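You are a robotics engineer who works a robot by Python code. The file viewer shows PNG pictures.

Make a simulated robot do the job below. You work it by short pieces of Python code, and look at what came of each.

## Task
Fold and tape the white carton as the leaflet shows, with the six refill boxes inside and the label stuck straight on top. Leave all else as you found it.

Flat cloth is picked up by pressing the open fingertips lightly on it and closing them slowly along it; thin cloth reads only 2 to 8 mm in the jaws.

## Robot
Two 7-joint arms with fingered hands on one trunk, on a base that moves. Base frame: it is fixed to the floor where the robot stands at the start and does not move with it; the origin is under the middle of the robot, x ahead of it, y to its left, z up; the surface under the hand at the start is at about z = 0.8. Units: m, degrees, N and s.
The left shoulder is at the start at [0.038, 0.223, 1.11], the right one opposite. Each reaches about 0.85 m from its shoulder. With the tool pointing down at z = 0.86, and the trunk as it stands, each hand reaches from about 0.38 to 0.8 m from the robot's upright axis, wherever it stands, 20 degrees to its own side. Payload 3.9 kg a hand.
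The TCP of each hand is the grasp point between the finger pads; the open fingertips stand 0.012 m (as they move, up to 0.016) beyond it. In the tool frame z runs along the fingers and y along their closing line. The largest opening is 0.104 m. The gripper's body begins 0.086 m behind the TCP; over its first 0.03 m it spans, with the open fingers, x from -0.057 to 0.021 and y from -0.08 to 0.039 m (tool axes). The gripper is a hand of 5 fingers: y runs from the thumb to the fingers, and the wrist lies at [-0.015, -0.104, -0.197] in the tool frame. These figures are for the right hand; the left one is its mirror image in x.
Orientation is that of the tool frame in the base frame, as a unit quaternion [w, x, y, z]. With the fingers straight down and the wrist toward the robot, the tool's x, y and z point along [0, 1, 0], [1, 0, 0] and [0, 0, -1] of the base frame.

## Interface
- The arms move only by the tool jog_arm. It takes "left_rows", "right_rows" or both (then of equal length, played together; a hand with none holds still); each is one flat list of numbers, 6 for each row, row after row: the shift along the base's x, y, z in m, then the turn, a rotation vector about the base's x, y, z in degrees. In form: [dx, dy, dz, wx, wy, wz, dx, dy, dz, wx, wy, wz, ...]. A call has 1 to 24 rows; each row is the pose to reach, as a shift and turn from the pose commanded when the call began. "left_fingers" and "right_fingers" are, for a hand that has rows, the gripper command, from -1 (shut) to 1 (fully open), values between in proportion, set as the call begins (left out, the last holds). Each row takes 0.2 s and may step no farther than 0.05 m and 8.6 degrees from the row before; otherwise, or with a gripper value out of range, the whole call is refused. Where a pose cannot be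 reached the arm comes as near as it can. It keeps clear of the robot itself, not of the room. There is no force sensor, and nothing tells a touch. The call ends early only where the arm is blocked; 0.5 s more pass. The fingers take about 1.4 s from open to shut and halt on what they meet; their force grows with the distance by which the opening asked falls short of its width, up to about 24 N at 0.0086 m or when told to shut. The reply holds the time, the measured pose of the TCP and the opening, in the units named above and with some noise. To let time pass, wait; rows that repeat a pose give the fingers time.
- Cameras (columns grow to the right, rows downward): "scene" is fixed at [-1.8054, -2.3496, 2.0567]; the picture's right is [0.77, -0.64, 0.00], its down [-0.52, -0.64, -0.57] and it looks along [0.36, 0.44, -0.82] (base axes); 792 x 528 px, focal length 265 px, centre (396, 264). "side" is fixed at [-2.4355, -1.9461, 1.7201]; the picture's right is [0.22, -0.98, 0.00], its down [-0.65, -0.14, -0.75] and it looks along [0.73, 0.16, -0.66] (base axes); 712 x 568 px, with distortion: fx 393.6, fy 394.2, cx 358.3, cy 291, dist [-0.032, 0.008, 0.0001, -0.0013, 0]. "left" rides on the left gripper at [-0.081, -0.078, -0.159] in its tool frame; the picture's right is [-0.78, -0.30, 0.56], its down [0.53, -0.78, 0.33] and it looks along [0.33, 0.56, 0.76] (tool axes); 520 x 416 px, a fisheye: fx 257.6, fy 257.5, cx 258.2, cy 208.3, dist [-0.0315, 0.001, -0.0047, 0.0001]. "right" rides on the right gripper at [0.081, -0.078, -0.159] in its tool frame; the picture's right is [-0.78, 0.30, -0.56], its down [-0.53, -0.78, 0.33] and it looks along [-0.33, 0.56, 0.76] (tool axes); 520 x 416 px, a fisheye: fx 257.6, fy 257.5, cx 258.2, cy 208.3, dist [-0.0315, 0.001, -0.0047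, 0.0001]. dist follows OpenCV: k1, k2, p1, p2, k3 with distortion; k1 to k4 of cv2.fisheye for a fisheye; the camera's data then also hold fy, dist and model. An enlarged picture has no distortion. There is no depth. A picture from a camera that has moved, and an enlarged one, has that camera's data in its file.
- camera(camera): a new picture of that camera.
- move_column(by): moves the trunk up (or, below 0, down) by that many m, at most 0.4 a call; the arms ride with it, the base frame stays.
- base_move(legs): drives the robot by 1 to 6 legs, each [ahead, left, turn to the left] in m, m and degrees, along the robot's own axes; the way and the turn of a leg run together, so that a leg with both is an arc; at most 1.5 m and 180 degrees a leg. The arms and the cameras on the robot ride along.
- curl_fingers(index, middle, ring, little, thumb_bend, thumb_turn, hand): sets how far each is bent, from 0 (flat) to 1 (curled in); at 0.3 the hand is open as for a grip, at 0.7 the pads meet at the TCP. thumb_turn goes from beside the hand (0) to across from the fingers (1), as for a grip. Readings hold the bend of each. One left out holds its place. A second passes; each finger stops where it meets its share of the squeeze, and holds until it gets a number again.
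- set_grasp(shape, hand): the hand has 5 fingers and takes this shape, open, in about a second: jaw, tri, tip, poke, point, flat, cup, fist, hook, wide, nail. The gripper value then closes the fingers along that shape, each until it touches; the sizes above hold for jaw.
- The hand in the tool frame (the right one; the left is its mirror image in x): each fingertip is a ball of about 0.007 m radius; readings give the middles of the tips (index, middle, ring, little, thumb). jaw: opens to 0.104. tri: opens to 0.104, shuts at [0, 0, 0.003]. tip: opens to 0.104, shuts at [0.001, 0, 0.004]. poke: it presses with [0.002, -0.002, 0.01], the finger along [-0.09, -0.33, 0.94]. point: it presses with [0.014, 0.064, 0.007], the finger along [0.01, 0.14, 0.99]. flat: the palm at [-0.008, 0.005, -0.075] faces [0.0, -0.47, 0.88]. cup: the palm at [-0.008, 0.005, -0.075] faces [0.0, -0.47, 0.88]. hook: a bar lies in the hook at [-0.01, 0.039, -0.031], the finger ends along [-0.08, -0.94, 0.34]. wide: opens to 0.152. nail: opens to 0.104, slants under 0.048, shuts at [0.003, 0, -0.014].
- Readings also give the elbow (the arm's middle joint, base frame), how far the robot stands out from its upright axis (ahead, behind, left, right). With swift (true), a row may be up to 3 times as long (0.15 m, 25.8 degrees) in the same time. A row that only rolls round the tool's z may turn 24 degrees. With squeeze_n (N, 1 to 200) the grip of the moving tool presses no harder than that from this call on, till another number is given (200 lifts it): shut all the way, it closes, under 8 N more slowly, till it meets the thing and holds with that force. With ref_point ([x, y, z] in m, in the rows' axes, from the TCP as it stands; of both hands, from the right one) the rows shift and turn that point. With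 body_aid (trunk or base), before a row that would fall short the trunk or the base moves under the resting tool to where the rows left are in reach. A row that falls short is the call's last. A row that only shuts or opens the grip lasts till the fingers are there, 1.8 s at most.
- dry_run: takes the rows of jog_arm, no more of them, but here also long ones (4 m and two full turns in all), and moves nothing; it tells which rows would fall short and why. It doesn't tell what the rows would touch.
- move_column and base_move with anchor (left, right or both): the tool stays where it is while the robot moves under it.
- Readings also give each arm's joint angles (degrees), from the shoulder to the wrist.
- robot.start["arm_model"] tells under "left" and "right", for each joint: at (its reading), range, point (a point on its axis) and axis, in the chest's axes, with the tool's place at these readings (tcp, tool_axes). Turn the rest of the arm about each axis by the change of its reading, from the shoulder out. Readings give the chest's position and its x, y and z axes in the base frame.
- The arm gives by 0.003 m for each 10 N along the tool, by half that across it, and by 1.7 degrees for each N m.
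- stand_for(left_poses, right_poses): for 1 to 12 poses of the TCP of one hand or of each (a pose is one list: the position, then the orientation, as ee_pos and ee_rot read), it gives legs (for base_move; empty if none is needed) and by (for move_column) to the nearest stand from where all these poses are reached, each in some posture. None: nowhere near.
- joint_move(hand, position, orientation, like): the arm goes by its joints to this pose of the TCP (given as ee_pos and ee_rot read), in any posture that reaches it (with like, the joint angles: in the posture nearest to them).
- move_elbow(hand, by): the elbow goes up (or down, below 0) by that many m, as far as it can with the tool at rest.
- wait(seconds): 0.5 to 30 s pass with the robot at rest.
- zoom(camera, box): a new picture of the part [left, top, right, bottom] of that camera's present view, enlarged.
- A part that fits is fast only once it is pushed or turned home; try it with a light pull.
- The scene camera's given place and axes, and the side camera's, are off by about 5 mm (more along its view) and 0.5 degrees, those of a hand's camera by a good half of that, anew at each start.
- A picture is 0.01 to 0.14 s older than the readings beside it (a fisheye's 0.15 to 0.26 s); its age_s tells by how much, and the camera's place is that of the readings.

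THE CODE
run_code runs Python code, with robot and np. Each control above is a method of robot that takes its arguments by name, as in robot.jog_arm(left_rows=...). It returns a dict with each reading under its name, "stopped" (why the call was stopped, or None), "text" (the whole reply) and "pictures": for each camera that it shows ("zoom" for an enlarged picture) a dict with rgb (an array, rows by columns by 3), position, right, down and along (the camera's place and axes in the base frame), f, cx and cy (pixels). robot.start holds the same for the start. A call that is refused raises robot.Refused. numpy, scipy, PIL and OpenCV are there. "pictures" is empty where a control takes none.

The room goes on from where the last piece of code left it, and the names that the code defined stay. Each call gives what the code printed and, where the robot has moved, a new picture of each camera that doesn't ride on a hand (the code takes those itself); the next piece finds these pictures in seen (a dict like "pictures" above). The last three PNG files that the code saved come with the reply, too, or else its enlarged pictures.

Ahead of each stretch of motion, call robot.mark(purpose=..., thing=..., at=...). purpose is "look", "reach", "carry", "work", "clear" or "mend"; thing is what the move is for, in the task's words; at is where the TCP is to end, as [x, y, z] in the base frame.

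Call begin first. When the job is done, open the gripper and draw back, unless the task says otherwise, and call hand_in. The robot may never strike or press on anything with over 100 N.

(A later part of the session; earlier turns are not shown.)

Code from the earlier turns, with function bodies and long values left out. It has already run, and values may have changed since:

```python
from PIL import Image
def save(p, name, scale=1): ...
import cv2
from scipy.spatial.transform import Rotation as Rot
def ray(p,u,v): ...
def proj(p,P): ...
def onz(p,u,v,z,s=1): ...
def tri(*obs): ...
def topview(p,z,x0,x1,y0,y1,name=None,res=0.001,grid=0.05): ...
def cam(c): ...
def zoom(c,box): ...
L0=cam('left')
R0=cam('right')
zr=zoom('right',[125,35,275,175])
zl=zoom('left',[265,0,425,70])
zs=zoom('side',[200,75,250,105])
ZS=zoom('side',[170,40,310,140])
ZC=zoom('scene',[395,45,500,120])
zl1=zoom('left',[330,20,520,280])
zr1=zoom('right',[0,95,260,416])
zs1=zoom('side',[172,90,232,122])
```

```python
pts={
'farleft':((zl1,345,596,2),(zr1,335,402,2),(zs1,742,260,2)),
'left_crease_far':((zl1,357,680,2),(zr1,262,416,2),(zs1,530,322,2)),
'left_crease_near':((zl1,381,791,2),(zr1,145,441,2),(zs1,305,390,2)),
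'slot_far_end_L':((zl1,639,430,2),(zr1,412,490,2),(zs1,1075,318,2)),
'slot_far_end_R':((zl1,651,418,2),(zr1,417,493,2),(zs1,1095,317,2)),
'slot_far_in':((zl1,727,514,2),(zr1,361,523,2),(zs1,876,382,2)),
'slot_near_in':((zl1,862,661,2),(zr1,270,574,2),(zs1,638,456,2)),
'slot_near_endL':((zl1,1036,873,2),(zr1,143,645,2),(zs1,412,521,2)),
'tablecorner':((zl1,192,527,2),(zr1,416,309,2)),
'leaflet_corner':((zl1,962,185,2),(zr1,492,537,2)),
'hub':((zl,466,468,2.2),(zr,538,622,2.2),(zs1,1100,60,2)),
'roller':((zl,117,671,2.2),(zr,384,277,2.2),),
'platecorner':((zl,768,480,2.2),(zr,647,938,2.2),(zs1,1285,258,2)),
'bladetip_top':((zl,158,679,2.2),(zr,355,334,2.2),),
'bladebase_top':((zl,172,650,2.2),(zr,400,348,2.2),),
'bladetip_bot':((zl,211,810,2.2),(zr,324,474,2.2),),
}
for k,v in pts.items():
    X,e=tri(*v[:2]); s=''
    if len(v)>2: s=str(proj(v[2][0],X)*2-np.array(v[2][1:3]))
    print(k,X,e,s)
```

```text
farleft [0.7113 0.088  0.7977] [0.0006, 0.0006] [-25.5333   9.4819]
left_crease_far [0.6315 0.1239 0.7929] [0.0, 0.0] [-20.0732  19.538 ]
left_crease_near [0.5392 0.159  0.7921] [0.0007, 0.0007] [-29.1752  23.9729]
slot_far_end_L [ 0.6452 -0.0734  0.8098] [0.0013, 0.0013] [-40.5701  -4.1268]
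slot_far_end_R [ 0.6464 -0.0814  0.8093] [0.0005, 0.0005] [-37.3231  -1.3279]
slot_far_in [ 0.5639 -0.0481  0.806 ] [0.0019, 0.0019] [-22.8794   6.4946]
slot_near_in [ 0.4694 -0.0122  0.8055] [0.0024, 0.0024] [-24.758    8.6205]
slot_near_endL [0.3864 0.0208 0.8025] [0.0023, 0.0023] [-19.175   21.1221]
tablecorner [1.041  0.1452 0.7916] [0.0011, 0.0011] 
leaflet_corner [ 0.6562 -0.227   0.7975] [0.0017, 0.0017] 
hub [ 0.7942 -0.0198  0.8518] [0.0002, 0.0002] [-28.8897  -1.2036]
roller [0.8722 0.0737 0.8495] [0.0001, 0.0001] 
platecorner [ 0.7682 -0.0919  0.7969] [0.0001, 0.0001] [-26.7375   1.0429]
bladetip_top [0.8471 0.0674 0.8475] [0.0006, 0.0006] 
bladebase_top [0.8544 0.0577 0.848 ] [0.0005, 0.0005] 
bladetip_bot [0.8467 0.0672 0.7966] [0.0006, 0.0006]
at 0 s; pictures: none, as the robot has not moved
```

```python
def avgzoom(c,box,n=6):
    ps=[zoom(c,box) for _ in range(n)]
    p=dict(ps[0]); p['rgb']=np.mean([q['rgb'].astype(float) for q in ps],0); return p
zlf=avgzoom('side',[228,52,290,104])
src=np.float32([[277,93],[966,205],[812,918],[153,784]])/1.6
src[2]=np.float32([812,915])/1.6
M=cv2.getPerspectiveTransform(src,np.float32([[0,0],[1300,0],[1300,1250],[0,1250]]))
Image.fromarray(cv2.warpPerspective(zlf['rgb'].astype(np.uint8),M,(1300,1260),flags=cv2.INTER_CUBIC)).save('a.png')
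zlab=avgzoom('side',[268,90,302,122]); save(zlab,'b.png',1.6)
zlab2=avgzoom('scene',[455,88,482,112]); save(zlab2,'c.png',1.6)
```

```text
at 0 s; pictures: a.png, b.png, c.png
```

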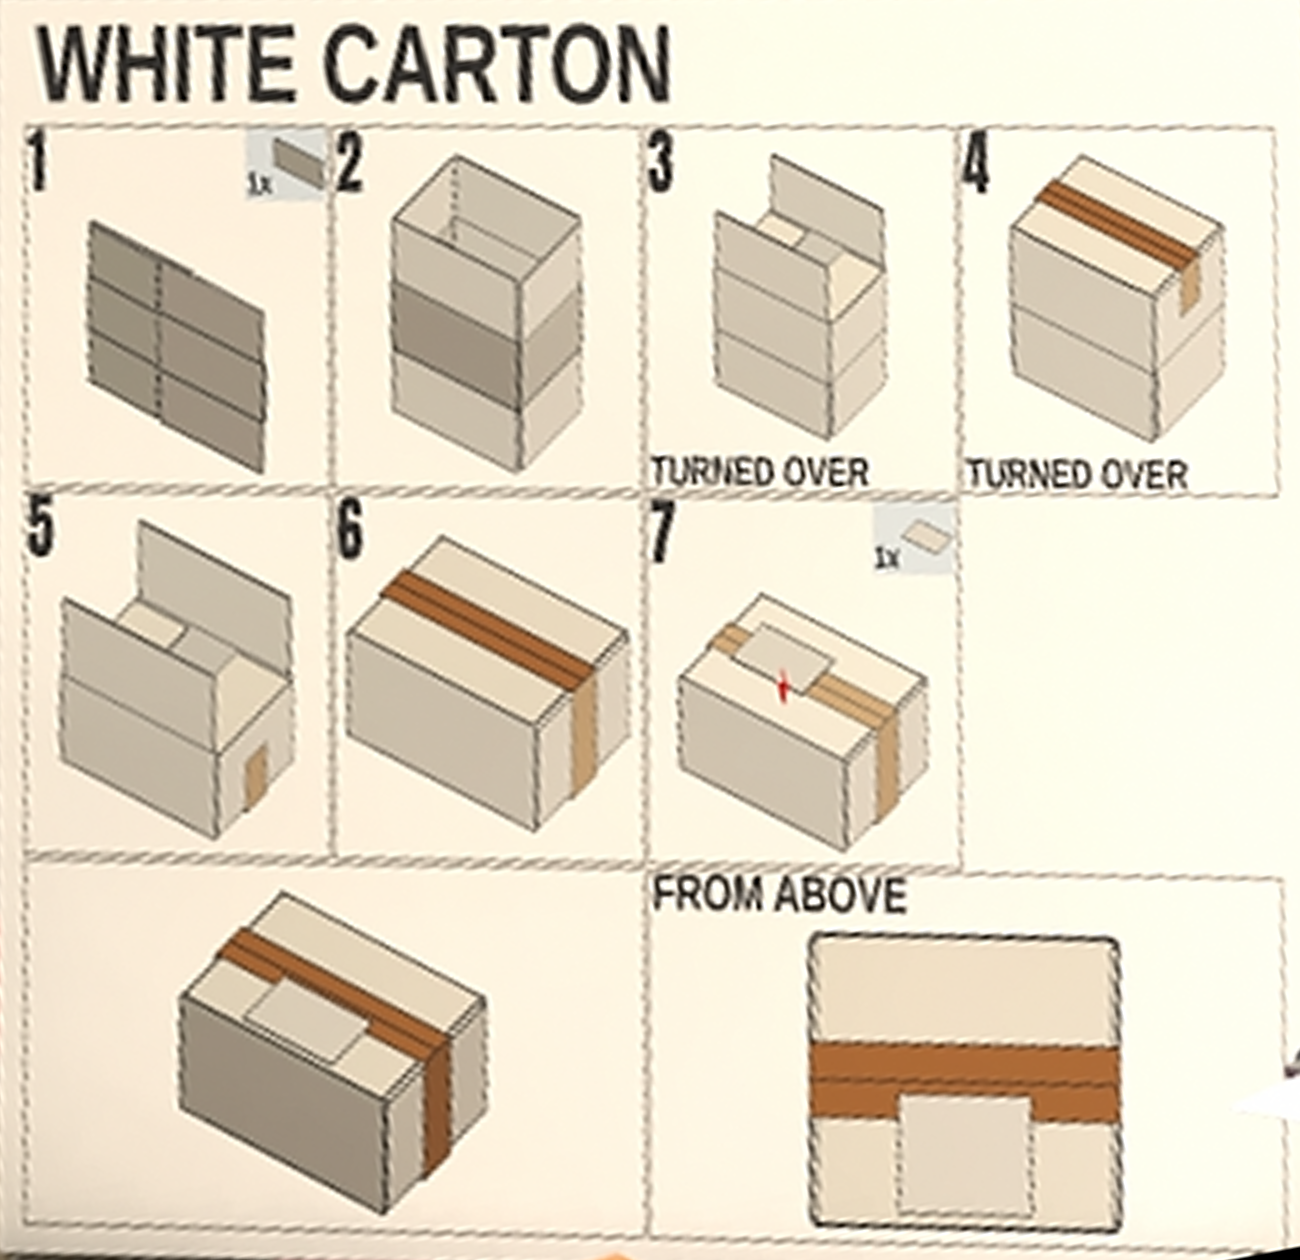

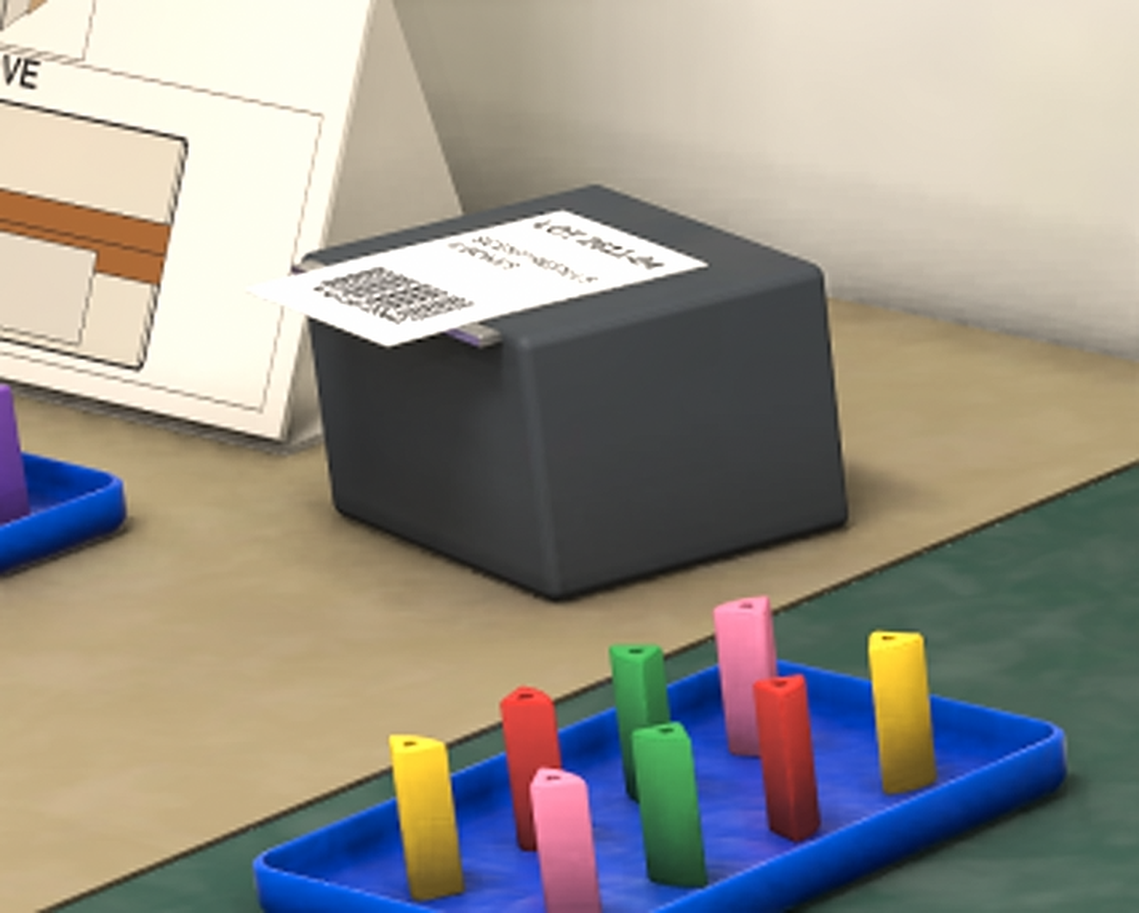

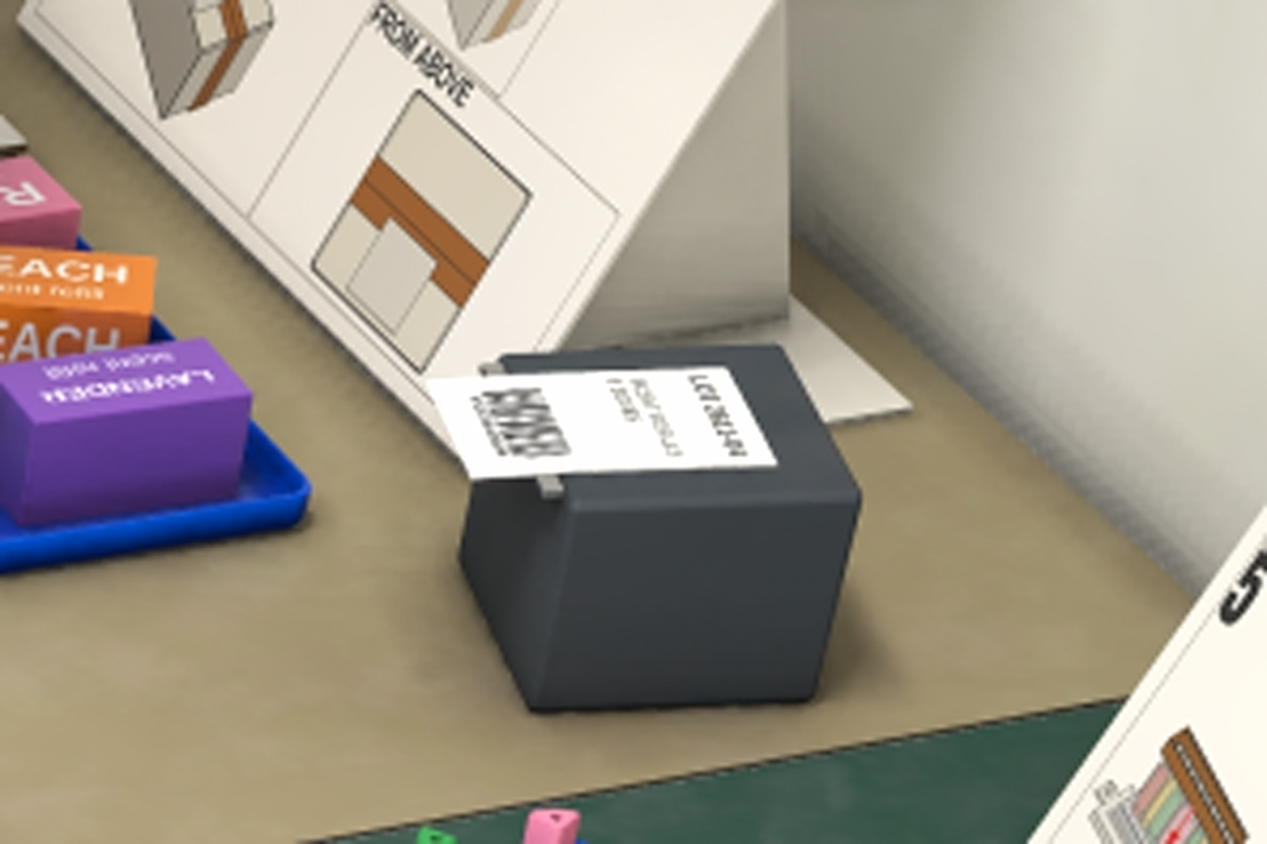

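```python
zl2=zoom('left',[220,250,480,416]); save(zl2,'a.png',2)
zc2=avgzoom('scene',[330,100,420,180],3); save(zc2,'b.png',1.3)
zs2=avgzoom('side',[60,80,260,260],3); save(zs2,'c.png',1.5)
```

```text
at 0 s; pictures: a.png, b.png, c.png
```

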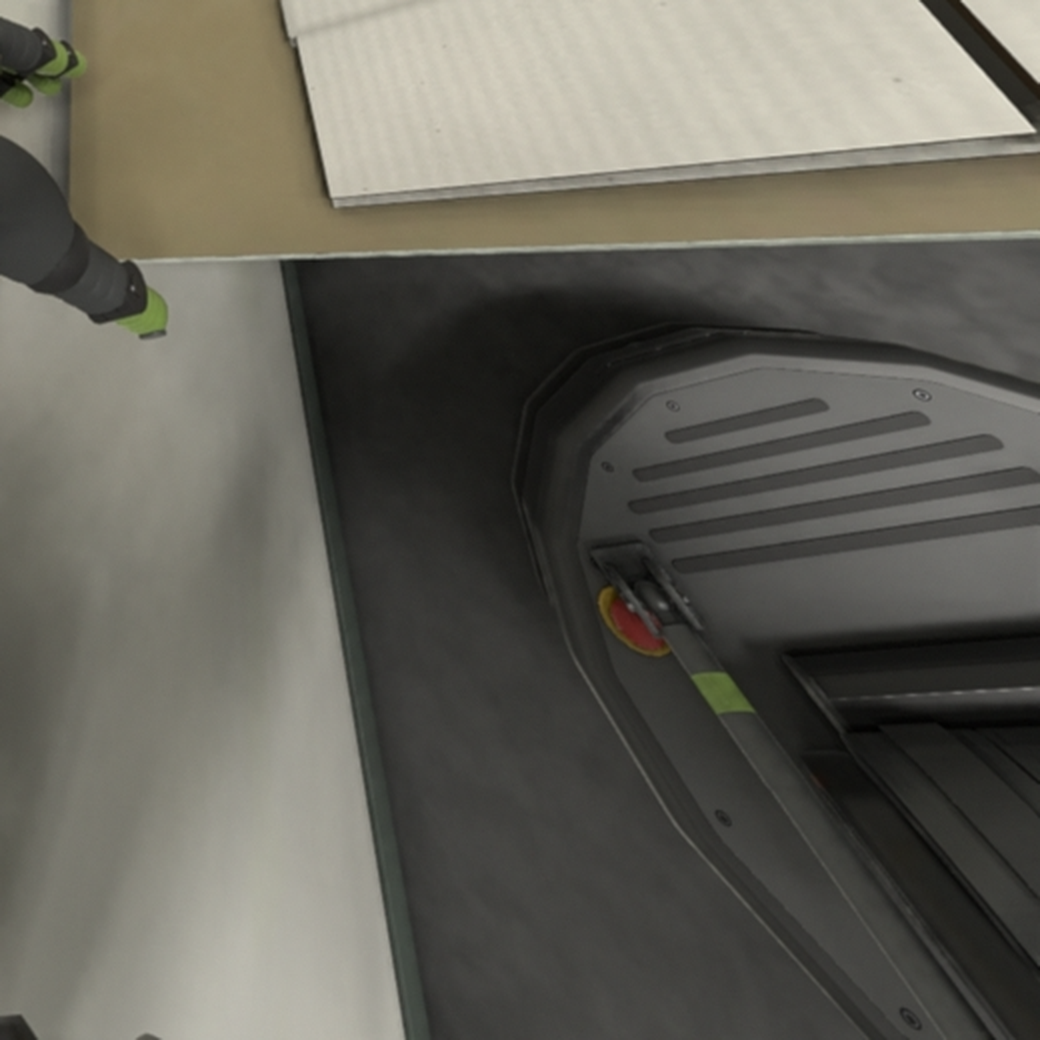

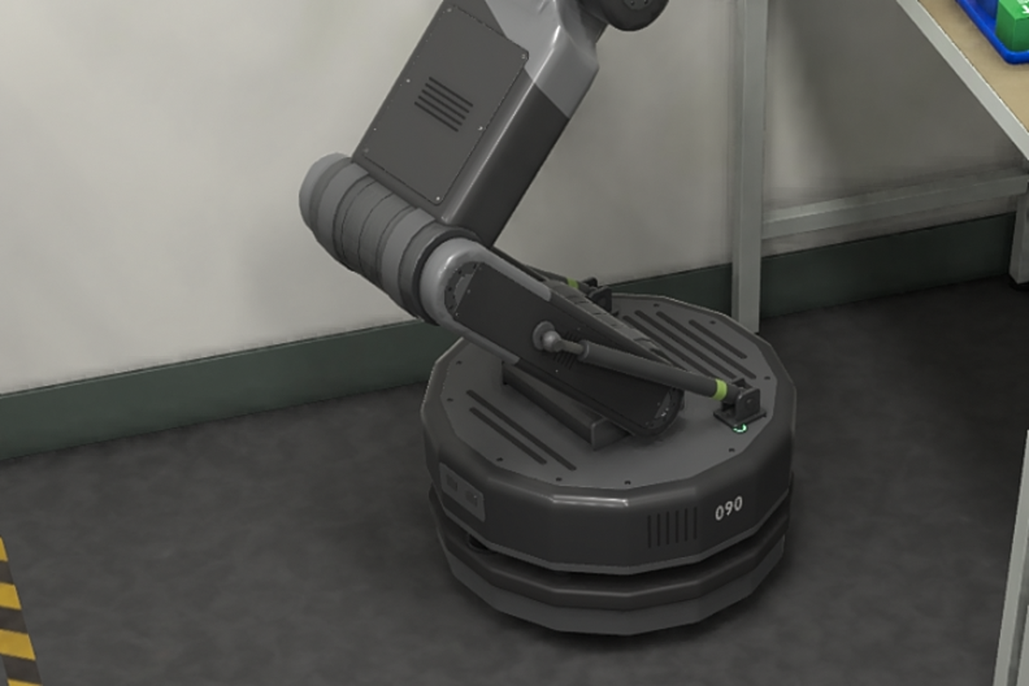

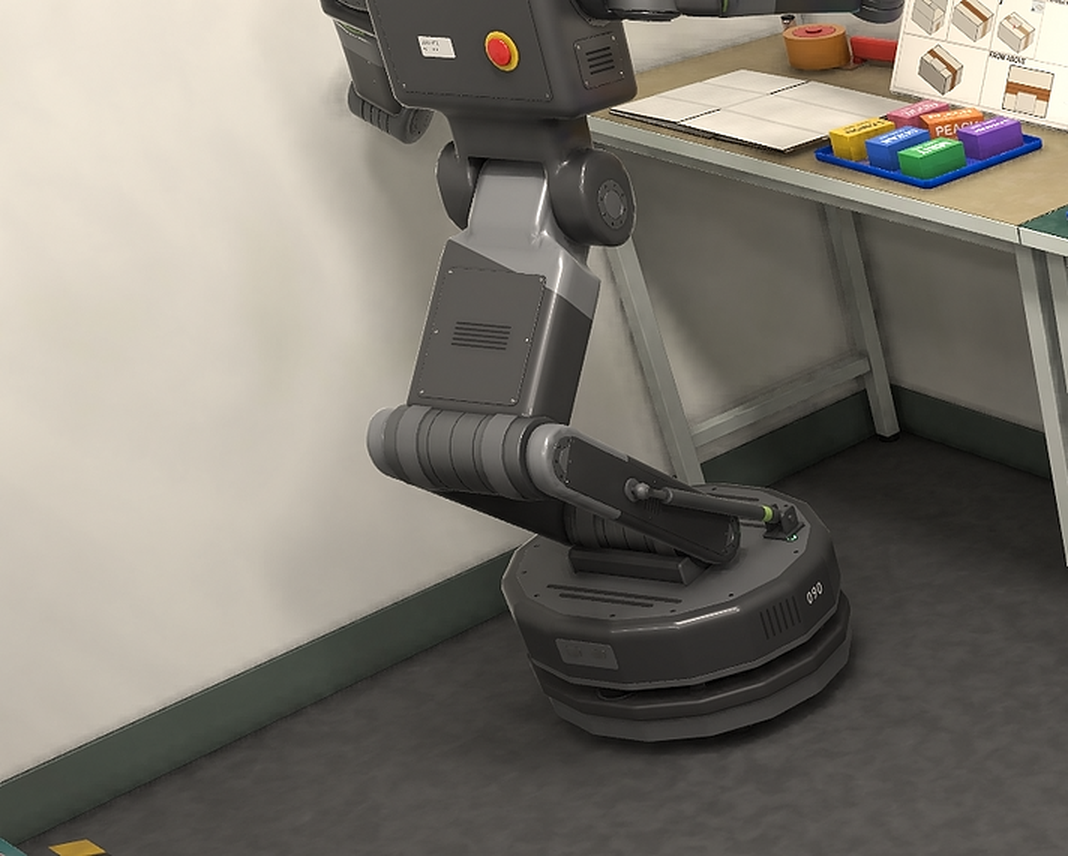

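```python
zt=0.795
e=[onz(zl2,150,259,zt,2),onz(zl2,1030,234,zt,2),onz(zr1,2,581,zt,2),onz(zr1,540,1038,zt,2)]
print('front edge',np.array(e))
e=np.array(e); d=np.linalg.svd(e[:,:2]-e[:,:2].mean(0))[2][0]; print(np.degrees(np.arctan2(d[1],d[0])))
w=[onz(zl2,299,265,0,2),onz(zl2,431,1035,0,2)]; print('skirt',np.array(w), np.degrees(np.arctan2(*(w[0]-w[1])[[1,0]])))
TH=np.radians(-20.6)
U=np.array([np.cos(TH),np.sin(TH),0]); V=np.array([-np.sin(TH),np.cos(TH),0]); Z=np.array([0,0,1.])
RT=np.array([U,V,Z]).T
def T(p): return np.asarray(p)@RT      # base -> table
def B(p): return np.asarray(p)@RT.T    # table -> base
print(T(e)); print(T(w))
print('left edge',T(onz(zl1,189,900,zt,2)),T(onz(zl1,192,560,zt,2)),T(onz(zr1,10,308,zt,2)))
for k,v in pts.items(): print(k,T(tri(*v[:2])[0]))
print('near left top',T(onz(zl2,333,198,0.803,2)),'bottom layer',T(onz(zl2,335,208,0.798,2)))
print('right: near',T(onz(zr1,358,841,0.806,2)),T(onz(zr1,431,740,0.806,2)),T(onz(zr1,490,658,0.806,2)))
print('elbow',T(robot.start['left_elbow']), T(robot.start['left_ee_pos']), T(robot.start['right_ee_pos']))
```

```text
front edge [[ 0.4609  0.2946  0.795 ]
 [ 0.3624  0.0377  0.795 ]
 [ 0.401   0.1188  0.795 ]
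 [ 0.1648 -0.5111  0.795 ]]
-110.2374723883632
skirt [[ 0.5006  0.3423  0.    ]
 [-0.3344  0.6651  0.    ]] -21.13374097616345
[[ 0.3278  0.438   0.795 ]
 [ 0.3259  0.1627  0.795 ]
 [ 0.3336  0.2523  0.795 ]
 [ 0.3341 -0.4205  0.795 ]]
[[ 0.3481  0.4966  0.    ]
 [-0.5471  0.5049  0.    ]]
left edge [0.3951 0.4962 0.795 ] [0.841  0.4976 0.795 ] [0.4476 0.4929 0.795 ]
farleft [0.6349 0.3326 0.7977]
left_crease_far [0.5475 0.3381 0.7929]
left_crease_near [0.4488 0.3385 0.7921]
slot_far_end_L [0.6297 0.1583 0.8098]
slot_far_end_R [0.6337 0.1512 0.8093]
slot_far_in [0.5448 0.1534 0.806 ]
slot_near_in [0.4437 0.1538 0.8055]
slot_near_endL [0.3544 0.1554 0.8025]
tablecorner [0.9234 0.5022 0.7916]
leaflet_corner [0.6941 0.0184 0.7975]
hub [0.7504 0.2609 0.8518]
roller [0.7905 0.3758 0.8495]
platecorner [0.7514 0.1843 0.7969]
bladetip_top [0.7692 0.3612 0.8475]
bladebase_top [0.7795 0.3546 0.848 ]
bladetip_bot [0.7689 0.3608 0.7966]
near left top [0.3521 0.3334 0.803 ] bottom layer [0.348  0.3339 0.798 ]
right: near [ 0.3551 -0.1061  0.806 ] [ 0.4431 -0.1079  0.806 ] [ 0.5532 -0.1097  0.806 ]
elbow [0.0474 0.4306 0.8744] [0.3582 0.4135 0.8925] [0.5582 0.0152 1.0153]
at 0 s; pictures: none, as the robot has not moved
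```

```python
def zoom_at(c,P,half,n=1,p0=None):
    p0=p0 or cam(c)
    uv=proj(p0,P); box=[uv[0]-half,uv[1]-half,uv[0]+half,uv[1]+half]
    H,W=p0['rgb'].shape[:2]
    box=[max(0,box[0]),max(0,box[1]),min(W,box[2]),min(H,box[3])]
    return avgzoom(c,box,n)
zc3=avgzoom('scene',[405,68,455,102]); save(zc3,'a.png',1.8)
zs3=avgzoom('side',[215,92,280,122]); save(zs3,'b.png',2)
zr3=zoom('right',[180,290,400,416]); save(zr3,'c.png',2.4)
```

```text
at 0 s; pictures: a.png, b.png, c.png
```

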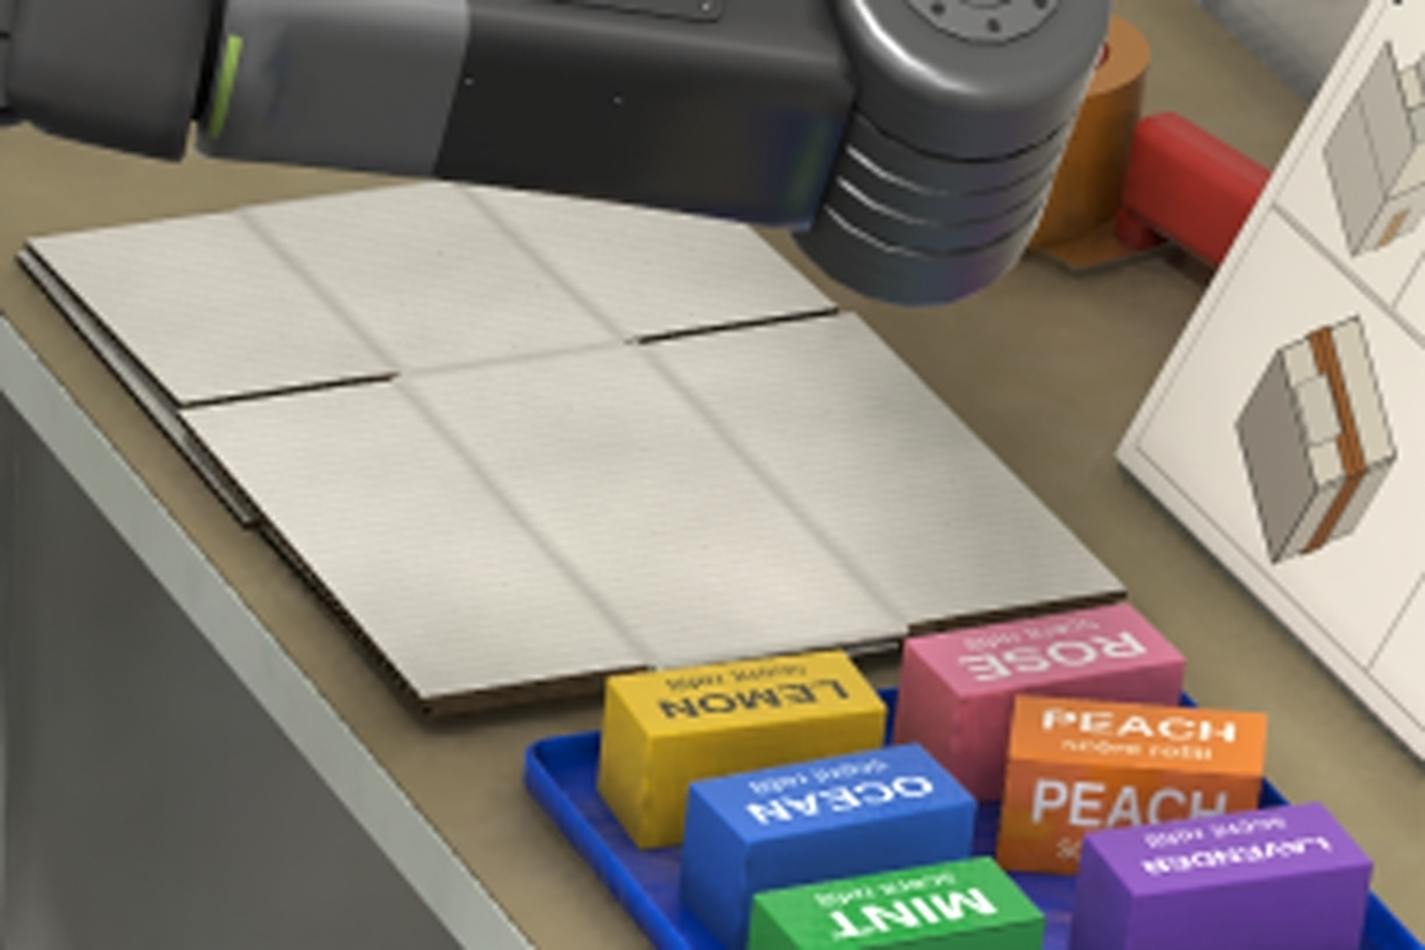

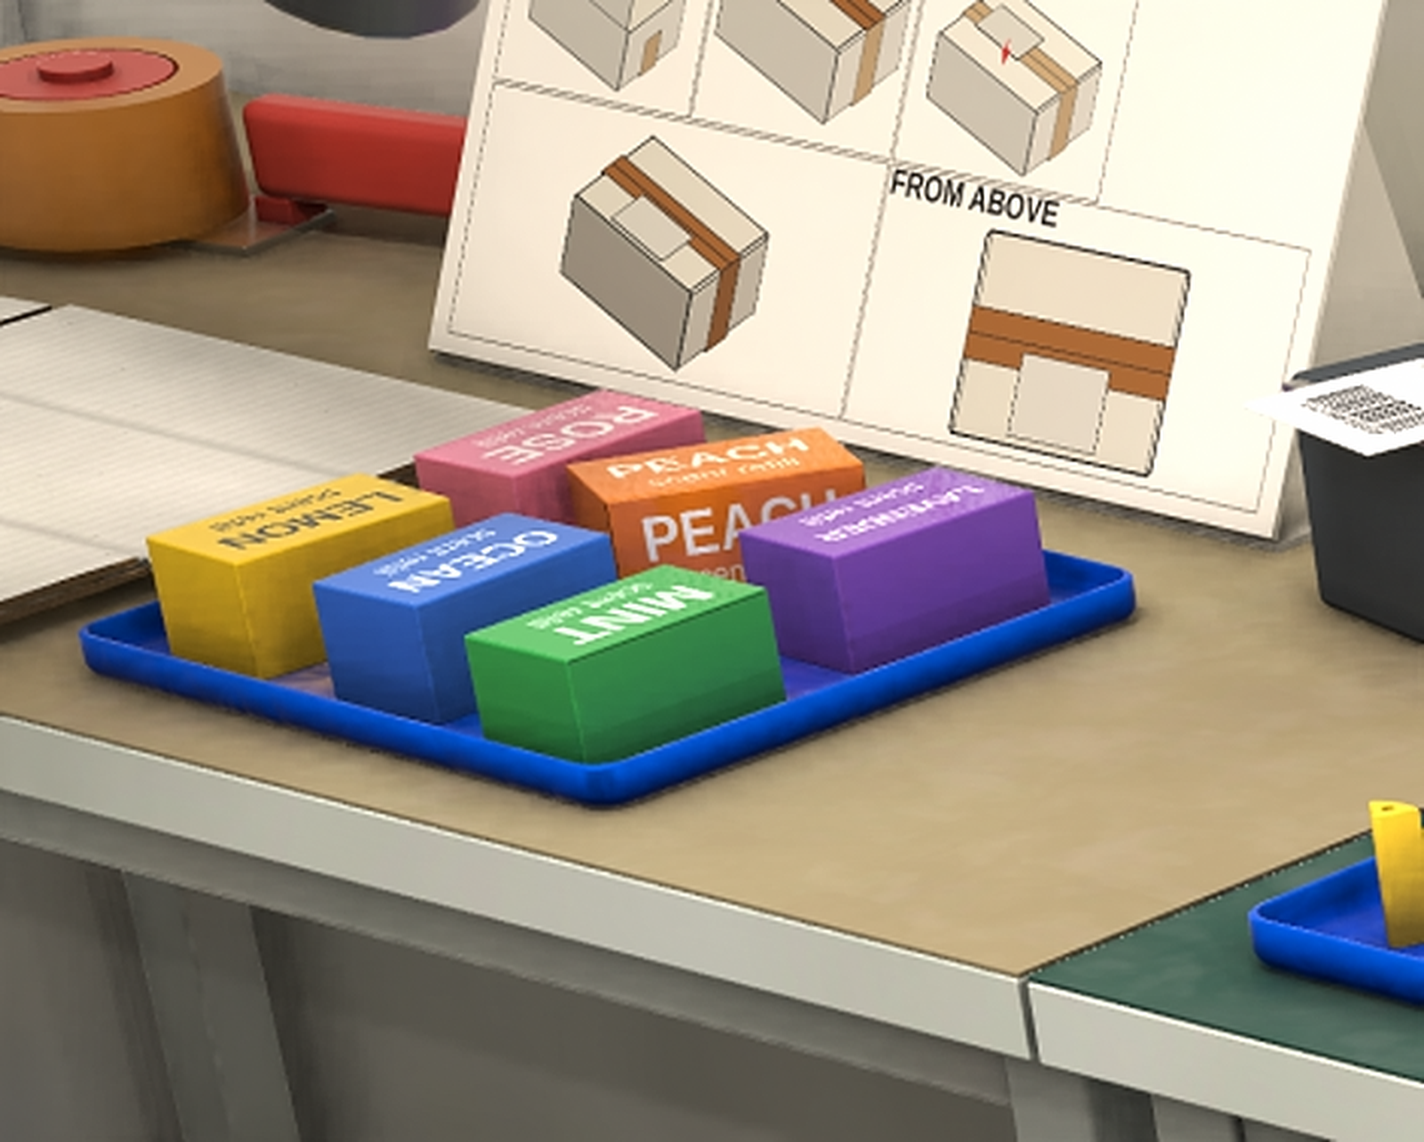

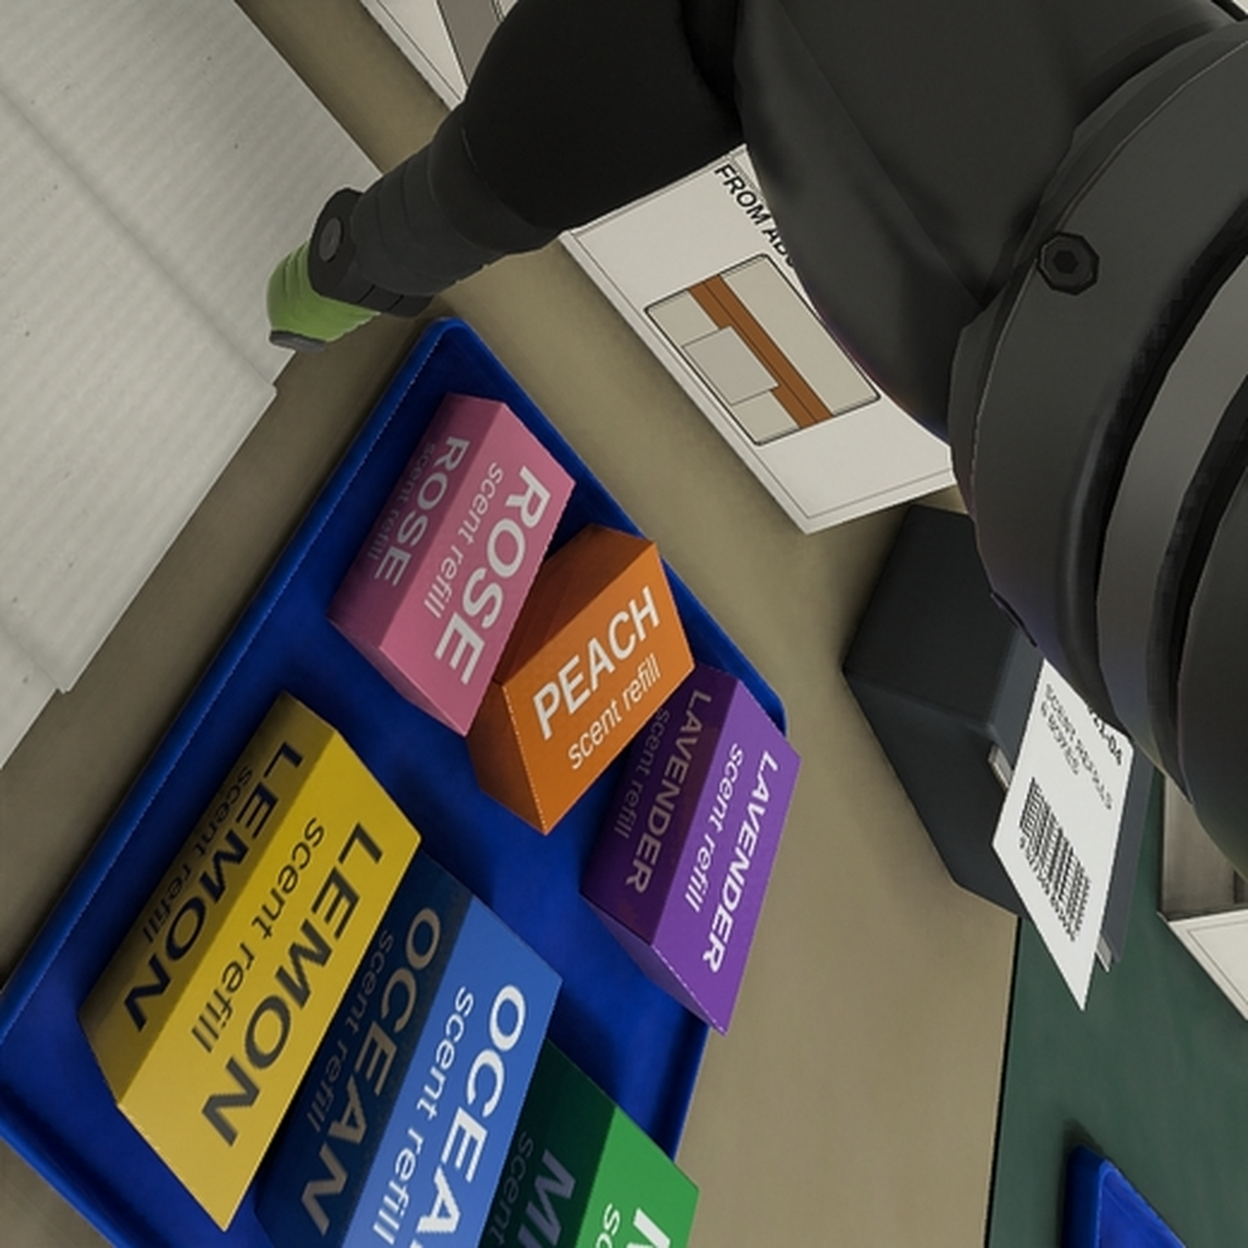

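```python
from scipy.optimize import least_squares
def q2R(q): return Rot.from_quat([q[1],q[2],q[3],q[0]]).as_matrix()
def R2q(R):
    q=Rot.from_matrix(R).as_quat(); return [float(q[3]),float(q[0]),float(q[1]),float(q[2])]
S=dict(robot.start)
def tag(p,c,st=None):
    st=st or S
    p['cam']=c; p['Rt']=q2R(st[c+'_ee_rot']) if c in('left','right') else np.eye(3); return p
for p in (L0,zl,zl1,zl2): tag(p,'left')
for p in (R0,zr,zr1,zr3): tag(p,'right')
for p in (ZS,zs,zs1,zs2,zs3,zlf,zlab): tag(p,'side')
for p in (ZC,zc2,zc3,zlab2): tag(p,'scene')
CAL={c:np.zeros(6) for c in('left','right','side','scene')}
def cor(p,cal=None):
    if p.get('cor'): return p
    c=(cal or CAL)[p['cam']]; Rt=p['Rt']; dR=Rt@Rot.from_rotvec(c[:3]).as_matrix()@Rt.T
    q=dict(p); q['position']=np.array(p['position'])+Rt@c[3:]
    for k in('right','down','along'): q[k]=dR@np.array(p[k])
    q['cor']=True; return q
OBS={
'farleft':[(zl1,345,596,2),(zr1,335,402,2),(zs1,742,260,2),(zl,329,991,2.2)],
'nearleft':[(zl2,333,198,2),(zs1,85,456,2),(zc3,25,242,1.8)],
'left_crease_far':[(zl1,357,680,2),(zr1,262,416,2),(zs1,530,322,2)],
'left_crease_near':[(zl1,381,791,2),(zr1,145,441,2),(zs1,305,390,2)],
'slot_far_end_L':[(zl1,639,430,2),(zr1,412,490,2),(zc3,838,307,1.8),(zl,1084,566,2.2)],
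'slot_far_end_R':[(zl1,651,418,2),(zr1,417,493,2),(zs1,1095,317,2),(zc3,853,312,1.8),(zl,1112,538,2.2),(zs3,72,305,2)],
'slot_near_endL':[(zl1,1036,873,2),(zr1,143,645,2),(zc3,179,403,1.8)],
'nearright':[(zr1,358,841,2),(zs1,945,660,2),(zc3,422,697,1.8)],
'right_crease_far':[(zr3,276,391,2.4),(zc3,902,639,1.8)],
'right_crease_near':[(zr3,67,692,2.4),(zc3,657,672,1.8)],
'tablecorner':[(zl1,192,527,2),(zr1,416,309,2)],
'leaflet_corner':[(zr1,492,537,2),(zs3,429,349,2),(zc3,1116,455,1.8)],
'leaflet_corner_R':[(zr3,807,533,2.4),(zs3,1275,536,2),(zlab,280,439,1.6)],
'hub':[(zl,466,468,2.2),(zr,538,622,2.2),(zs1,1100,60,2),(zs3,76,63,2)],
'roller':[(zl,117,671,2.2),(zr,384,277,2.2)],
'platecorner':[(zl,768,480,2.2),(zr,647,938,2.2),(zs1,1285,258,2),(zs3,245,247,2),(zc3,1075,268,1.8)],
'bladetip_top':[(zl,158,679,2.2),(zr,355,334,2.2)],
'bladebase_top':[(zl,172,650,2.2),(zr,400,348,2.2)],
'bladetip_bot':[(zl,211,810,2.2),(zr,324,474,2.2)],
'lemon_nl':[(zr3,119,1103,2.4),(zs3,147,537,2),(zc3,606,675,1.8)],
'lemon_nr':[(zr3,223,1229,2.4),(zs3,238,564,2),(zc3,650,735,1.8)],
'lemon_fr':[(zr3,420,835,2.4),(zs3,448,497,2),(zc3,886,705,1.8)],
'lemon_fl':[(zr3,333,730,2.4),(zs3,358,473,2),(zc3,842,651,1.8)],
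'rose_nl':[(zr3,380,648,2.4),(zs3,414,453,2),(zc3,903,636,1.8)],
'rose_nr':[(zr3,465,735,2.4),(zs3,513,476,2),(zc3,956,690,1.8)],
'rose_fr':[(zr3,574,480,2.4),(zs3,701,411,2),(zc3,1186,657,1.8)],
'lav_nl':[(zr3,650,944,2.4),(zs3,739,524,2),(zc3,1083,829,1.8)],
'lav_nr':[(zr3,724,1033,2.4),(zs3,841,551,2),(zc3,1135,895,1.8)],
'lav_fr':[(zr3,801,757,2.4),(zs3,1033,489,2),(zc3,1372,864,1.8)],
'lav_fl':[(zr3,737,678,2.4),(zs3,937,467,2),(zc3,1321,802,1.8)],
'peach_nl':[(zr3,500,683,2.4),(zs3,566,462,2),(zc3,1015,694,1.8)],
'peach_nr':[(zr3,546,832,2.4),(zs3,603,493,2),(zc3,1008,755,1.8)],
'peach_fr':[(zr3,694,664,2.4),(zs3,863,461,2),(zc3,1262,775,1.8)],
'peach_fl':[(zr3,656,541,2.4),(zs3,821,428,2),(zc3,1267,714,1.8)],
'ocean_fr':[(zr3,561,979,2.4),(zs3,611,535,2),(zc3,975,803,1.8)],
'ocean_fl':[(zr3,476,893,2.4),(zs3,514,512,2),(zc3,917,744,1.8)],
'mint_fr':[(zr3,698,1190,2.4),(zs3,766,587,2),(zc3,1044,916,1.8)],
'mint_fl':[(zr3,627,1116,2.4),(zs3,668,563,2),(zc3,993,856,1.8)],
'label_nl':[(zr3,993,845,2.4),(zlab,246,291,1.6),(zlab2,427,378,1.6)],
'label_nr':[(zr3,1084,1009,2.4),(zlab,388,346,1.6),(zlab2,472,479,1.6)],
'label_fr':[(zlab,707,265,1.6),(zlab2,777,464,1.6)],
'label_fl':[(zlab,560,210,1.6),(zlab2,726,367,1.6)],
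}
def ctri(obs,cal=None): return tri(*[(cor(o[0],cal),)+tuple(o[1:]) for o in obs])
def BA(OBS,known={}):
    names=list(CAL)
    def res(x):
        cal={c:x[6*i:6*i+6] for i,c in enumerate(names)}; out=[]; cache={}
        for k,obs in OBS.items():
            rs=[]
            for o in obs:
                if id(o[0]) not in cache: cache[id(o[0])]=cor(o[0],cal)
                s=o[3]; rs.append(ray(cache[id(o[0])],(o[1]+.5)/s-.5,(o[2]+.5)/s-.5)+(0.0006 if o[0]['cam'] in('left','right') else 0.0012,))
            A=sum((np.eye(3)-np.outer(d,d))/w**2 for o,d,w in rs); b=sum((np.eye(3)-np.outer(d,d))@o/w**2 for o,d,w in rs)
            X=np.linalg.solve(A,b) if k not in known else known[k]
            for o,d,w in rs: out+=list((np.eye(3)-np.outer(d,d))@(X-o)/w)
        for c in names:
            k=0.55 if c in('left','right') else 1
            out+=list(cal[c][:3]/np.radians(0.35*k))+list(cal[c][3:]/(0.004*k))
        return np.array(out)
    r=least_squares(res,np.concatenate([CAL[c] for c in names]),loss='soft_l1',f_scale=2,x_scale=0.003)
    for i,c in enumerate(names): CAL[c]=r.x[6*i:6*i+6]; print(c,np.degrees(CAL[c][:3]),CAL[c][3:])
BA(OBS)
PT={}
for k,v in OBS.items():
    X,e=ctri(v); PT[k]=T(X); print(k,T(X),e)
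```

```text
left [-0.1246  0.1425  0.0256] [-0.0022  0.0014  0.0022]
right [0.2794 0.0208 0.3563] [ 0.003  -0.0019 -0.0023]
side [-0.0612 -0.0494  0.2128] [ 0.0002 -0.0006 -0.0001]
scene [-0.4081 -0.287  -0.1262] [ 0.0013 -0.0011 -0.0002]
farleft [0.6307 0.3315 0.8016] [0.0001, 0.0009, 0.0002, 0.0008]
nearleft [0.3547 0.3325 0.8005] [0.0002, 0.0002, 0.0001]
left_crease_far [0.5426 0.3363 0.7995] [0.0003, 0.0011, 0.001]
left_crease_near [0.4463 0.3363 0.7997] [0.0006, 0.0004, 0.0004]
slot_far_end_L [0.6288 0.1584 0.809 ] [0.0006, 0.0021, 0.0016, 0.0007]
slot_far_end_R [0.6334 0.1514 0.8085] [0.0002, 0.0024, 0.0009, 0.0006, 0.0, 0.0011]
slot_near_endL [0.3534 0.1581 0.8079] [0.0003, 0.0003, 0.0002]
nearright [ 0.3491 -0.1032  0.8096] [0.0007, 0.0007, 0.0002]
right_crease_far [ 0.5413 -0.1074  0.8068] [0.0015, 0.0015]
right_crease_near [ 0.4401 -0.1078  0.8082] [0.0005, 0.0005]
tablecorner [0.9194 0.499  0.7931] [0.0008, 0.0008]
leaflet_corner [0.6878 0.0204 0.8016] [0.0012, 0.001, 0.0003]
leaflet_corner_R [ 0.6859 -0.4008  0.8034] [0.0003, 0.0006, 0.0002]
hub [0.747  0.2605 0.8525] [0.0002, 0.0003, 0.0005, 0.0003]
roller [0.7866 0.374  0.8509] [0.0004, 0.0004]
platecorner [0.747  0.1846 0.7987] [0.0006, 0.0007, 0.0009, 0.0004, 0.0008]
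bladetip_top [0.7653 0.3595 0.849 ] [0.0003, 0.0003]
bladebase_top [0.7757 0.3531 0.8494] [0.0002, 0.0002]
bladetip_bot [0.7647 0.3591 0.7987] [0.0006, 0.0006]
lemon_nl [ 0.3904 -0.1716  0.8385] [0.0005, 0.0005, 0.0005]
lemon_nr [ 0.3872 -0.2186  0.8382] [0.0004, 0.0004, 0.0005]
lemon_fr [ 0.4765 -0.2241  0.8388] [0.0003, 0.0004, 0.0002]
lemon_fl [ 0.4796 -0.1773  0.8379] [0.0001, 0.0006, 0.0006]
rose_nl [ 0.5043 -0.1777  0.8392] [0.0005, 0.0005, 0.0005]
rose_nr [ 0.505  -0.224   0.8393] [0.0004, 0.0011, 0.0013]
rose_fr [ 0.5952 -0.223   0.8386] [0.0001, 0.0004, 0.0004]
lav_nl [ 0.5031 -0.334   0.8402] [0.0007, 0.001, 0.0003]
lav_nr [ 0.5011 -0.3825  0.8394] [0.0011, 0.0017, 0.0007]
lav_fr [ 0.5898 -0.3864  0.8392] [0.0001, 0.0005, 0.0006]
lav_fl [ 0.5922 -0.3393  0.8388] [0.0003, 0.0003, 0.0006]
peach_nl [ 0.5248 -0.2297  0.8388] [0.0003, 0.0004, 0.0002]
peach_nr [ 0.5028 -0.2717  0.8398] [0.0002, 0.0012, 0.0013]
peach_fr [ 0.582  -0.314   0.8389] [0.0, 0.0002, 0.0002]
peach_fl [ 0.6039 -0.2727  0.8389] [0.0007, 0.0007, 0.0001]
ocean_fr [ 0.4769 -0.301   0.8384] [0.0001, 0.0001, 0.0002]
ocean_fl [ 0.4763 -0.2545  0.8385] [0.0004, 0.0007, 0.001]
mint_fr [ 0.4636 -0.387   0.8393] [0.0001, 0.0001, 0.0002]
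mint_fl [ 0.4634 -0.3437  0.8405] [0.0008, 0.0013, 0.0006]
label_nl [ 0.6148 -0.4659  0.8729] [0.0007, 0.0006, 0.0012]
label_nr [ 0.5964 -0.5395  0.873 ] [0.0002, 0.0004, 0.0003]
label_fr [ 0.7077 -0.5656  0.8737] [0.0002, 0.0002]
label_fl [ 0.7274 -0.4902  0.873 ] [0.0002, 0.0002]
at 0 s; pictures: none, as the robot has not moved
```

```python
AM=robot.start['arm_model']
def chest(st=None):
    st=st or S; return np.array(st['chest position']), np.array(st['chest axes']).T
def fk(hand,q,st=None,full=False,ch=None):
    m=AM[hand]; R=np.eye(3); t=np.zeros(3); P=[]; AX=[]
    for i in range(7):
        p=np.array(m['point'][i]); a=np.array(m['axis'][i]); a=a/np.linalg.norm(a)
        P.append(R@p+t); AX.append(R@a)
        Ri=Rot.from_rotvec(a*np.radians(q[i]-m['at'][i])).as_matrix()
        t=t+R@(p-Ri@p); R=R@Ri
    c,C=ch or chest(st)
    pos=c+C@(R@np.array(m['tcp'])+t); Rt=C@R@np.array(m['tool_axes']).T
    if full: return pos,Rt,np.array([c+C@p for p in P]),np.array([C@a for a in AX])
    return pos,Rt
for h in('left','right'):
    pos,Rt,P,AX=fk(h,S[h+'_joint angles'],full=True); print(h,pos,S[h+'_ee_pos']); print(Rt,q2R(S[h+'_ee_rot'])); print(P); print('wrist in tool',(P[5]-pos)@Rt,(P[6]-pos)@Rt, AX[6]@Rt)
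r=robot.dry_run(left_rows=[0.05,-0.05,0,0,0,0],right_rows=[0,0,0,0,0,0]); print(r.keys()); print(r['text'])
r=robot.dry_run(right_rows=[0.25,0,-0.19,0,0,-15]); print(r['text'])
help(robot)
```

```text
left [0.4795 0.2601 0.8929] [0.4808, 0.261, 0.8925]
[[ 0.0012  1.      0.    ]
 [ 1.     -0.0012 -0.0004]
 [-0.0004  0.     -1.    ]] [[-0.      1.     -0.0014]
 [ 1.     -0.     -0.0014]
 [-0.0014 -0.0014 -1.    ]]
[[0.0378 0.1529 1.1099]
 [0.0378 0.2224 1.1099]
 [0.0795 0.2731 1.0367]
 [0.1948 0.3886 0.8745]
 [0.2639 0.3572 0.9378]
 [0.3752 0.2753 1.0901]
 [0.4082 0.2752 1.0461]]
wrist in tool [ 0.015  -0.1044 -0.1972] [ 0.015  -0.0713 -0.1533] [ 0.     -0.6018 -0.7987]
right [ 0.5268 -0.1835  1.0162] [0.5278, -0.1822, 1.0153]
[[-0.0005  1.      0.0007]
 [ 1.      0.0005 -0.0006]
 [-0.0006  0.0007 -1.    ]] [[ 0.      1.     -0.0028]
 [ 1.      0.      0.    ]
 [ 0.     -0.0028 -1.    ]]
[[ 0.0378 -0.1542  1.1099]
 [ 0.0378 -0.2237  1.1099]
 [ 0.1097 -0.2887  1.094 ]
 [ 0.2907 -0.4282  1.066 ]
 [ 0.3451 -0.3605  1.1131]
 [ 0.4222 -0.1984  1.2133]
 [ 0.4553 -0.1984  1.1694]]
wrist in tool [-0.015  -0.1045 -0.1972] [-0.015  -0.0714 -0.1533] [0.     0.6018 0.7987]
dict_keys(['stopped', 'text', 'every row is in reach', 'left fingertips at the last pose, as now bent (base frame)', 'right fingertips at the last pose, as now bent (base frame)', 'pictures'])
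every row is in reach
left fingertips at the last pose, as now bent (base frame): [[0.588, 0.205, 0.89], [0.589, 0.222, 0.889], [0.59, 0.239, 0.893], [0.587, 0.254, 0.912], [0.471, 0.211, 0.891]]
right fingertips at the last pose, as now bent (base frame): [[0.585, -0.177, 1.013], [0.586, -0.194, 1.012], [0.586, -0.211, 1.016], [0.584, -0.226, 1.035], [0.468, -0.183, 1.014]]
right hand would fall short: row 1 (row 1: the arm is stretched; short by 0.012 m and 1.0 degrees; the last pose is in reach with the trunk moved by -0.15 m; with body_aid the robot looks for a place from which the rows are in reach)
right fingertips at the last pose, as now bent (base frame): [[0.834, -0.192, 0.823], [0.831, -0.209, 0.822], [0.827, -0.225, 0.826], [0.821, -0.239, 0.845], [0.72, -0.167, 0.824]]
Help on Robot in module __main__ object:

class Robot(builtins.object)
 |  Methods defined here:
 |
 |  __getattr__(self, name)
 |
 |  __init__(self)
 |      Initialize self.  See help(type(self)) for accurate signature.
 |
 |  ----------------------------------------------------------------------
 |  Data descriptors defined here:
 |
 |  __dict__
 |      dictionary for instance variables
 |
 |  __weakref__
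 |      list of weak references to the object
 |
 |  ----------------------------------------------------------------------
 |  Data and other attributes defined here:
 |
 |  Refused = <class '__main__.Refused'>
at 0 s; pictures: scene, side
```

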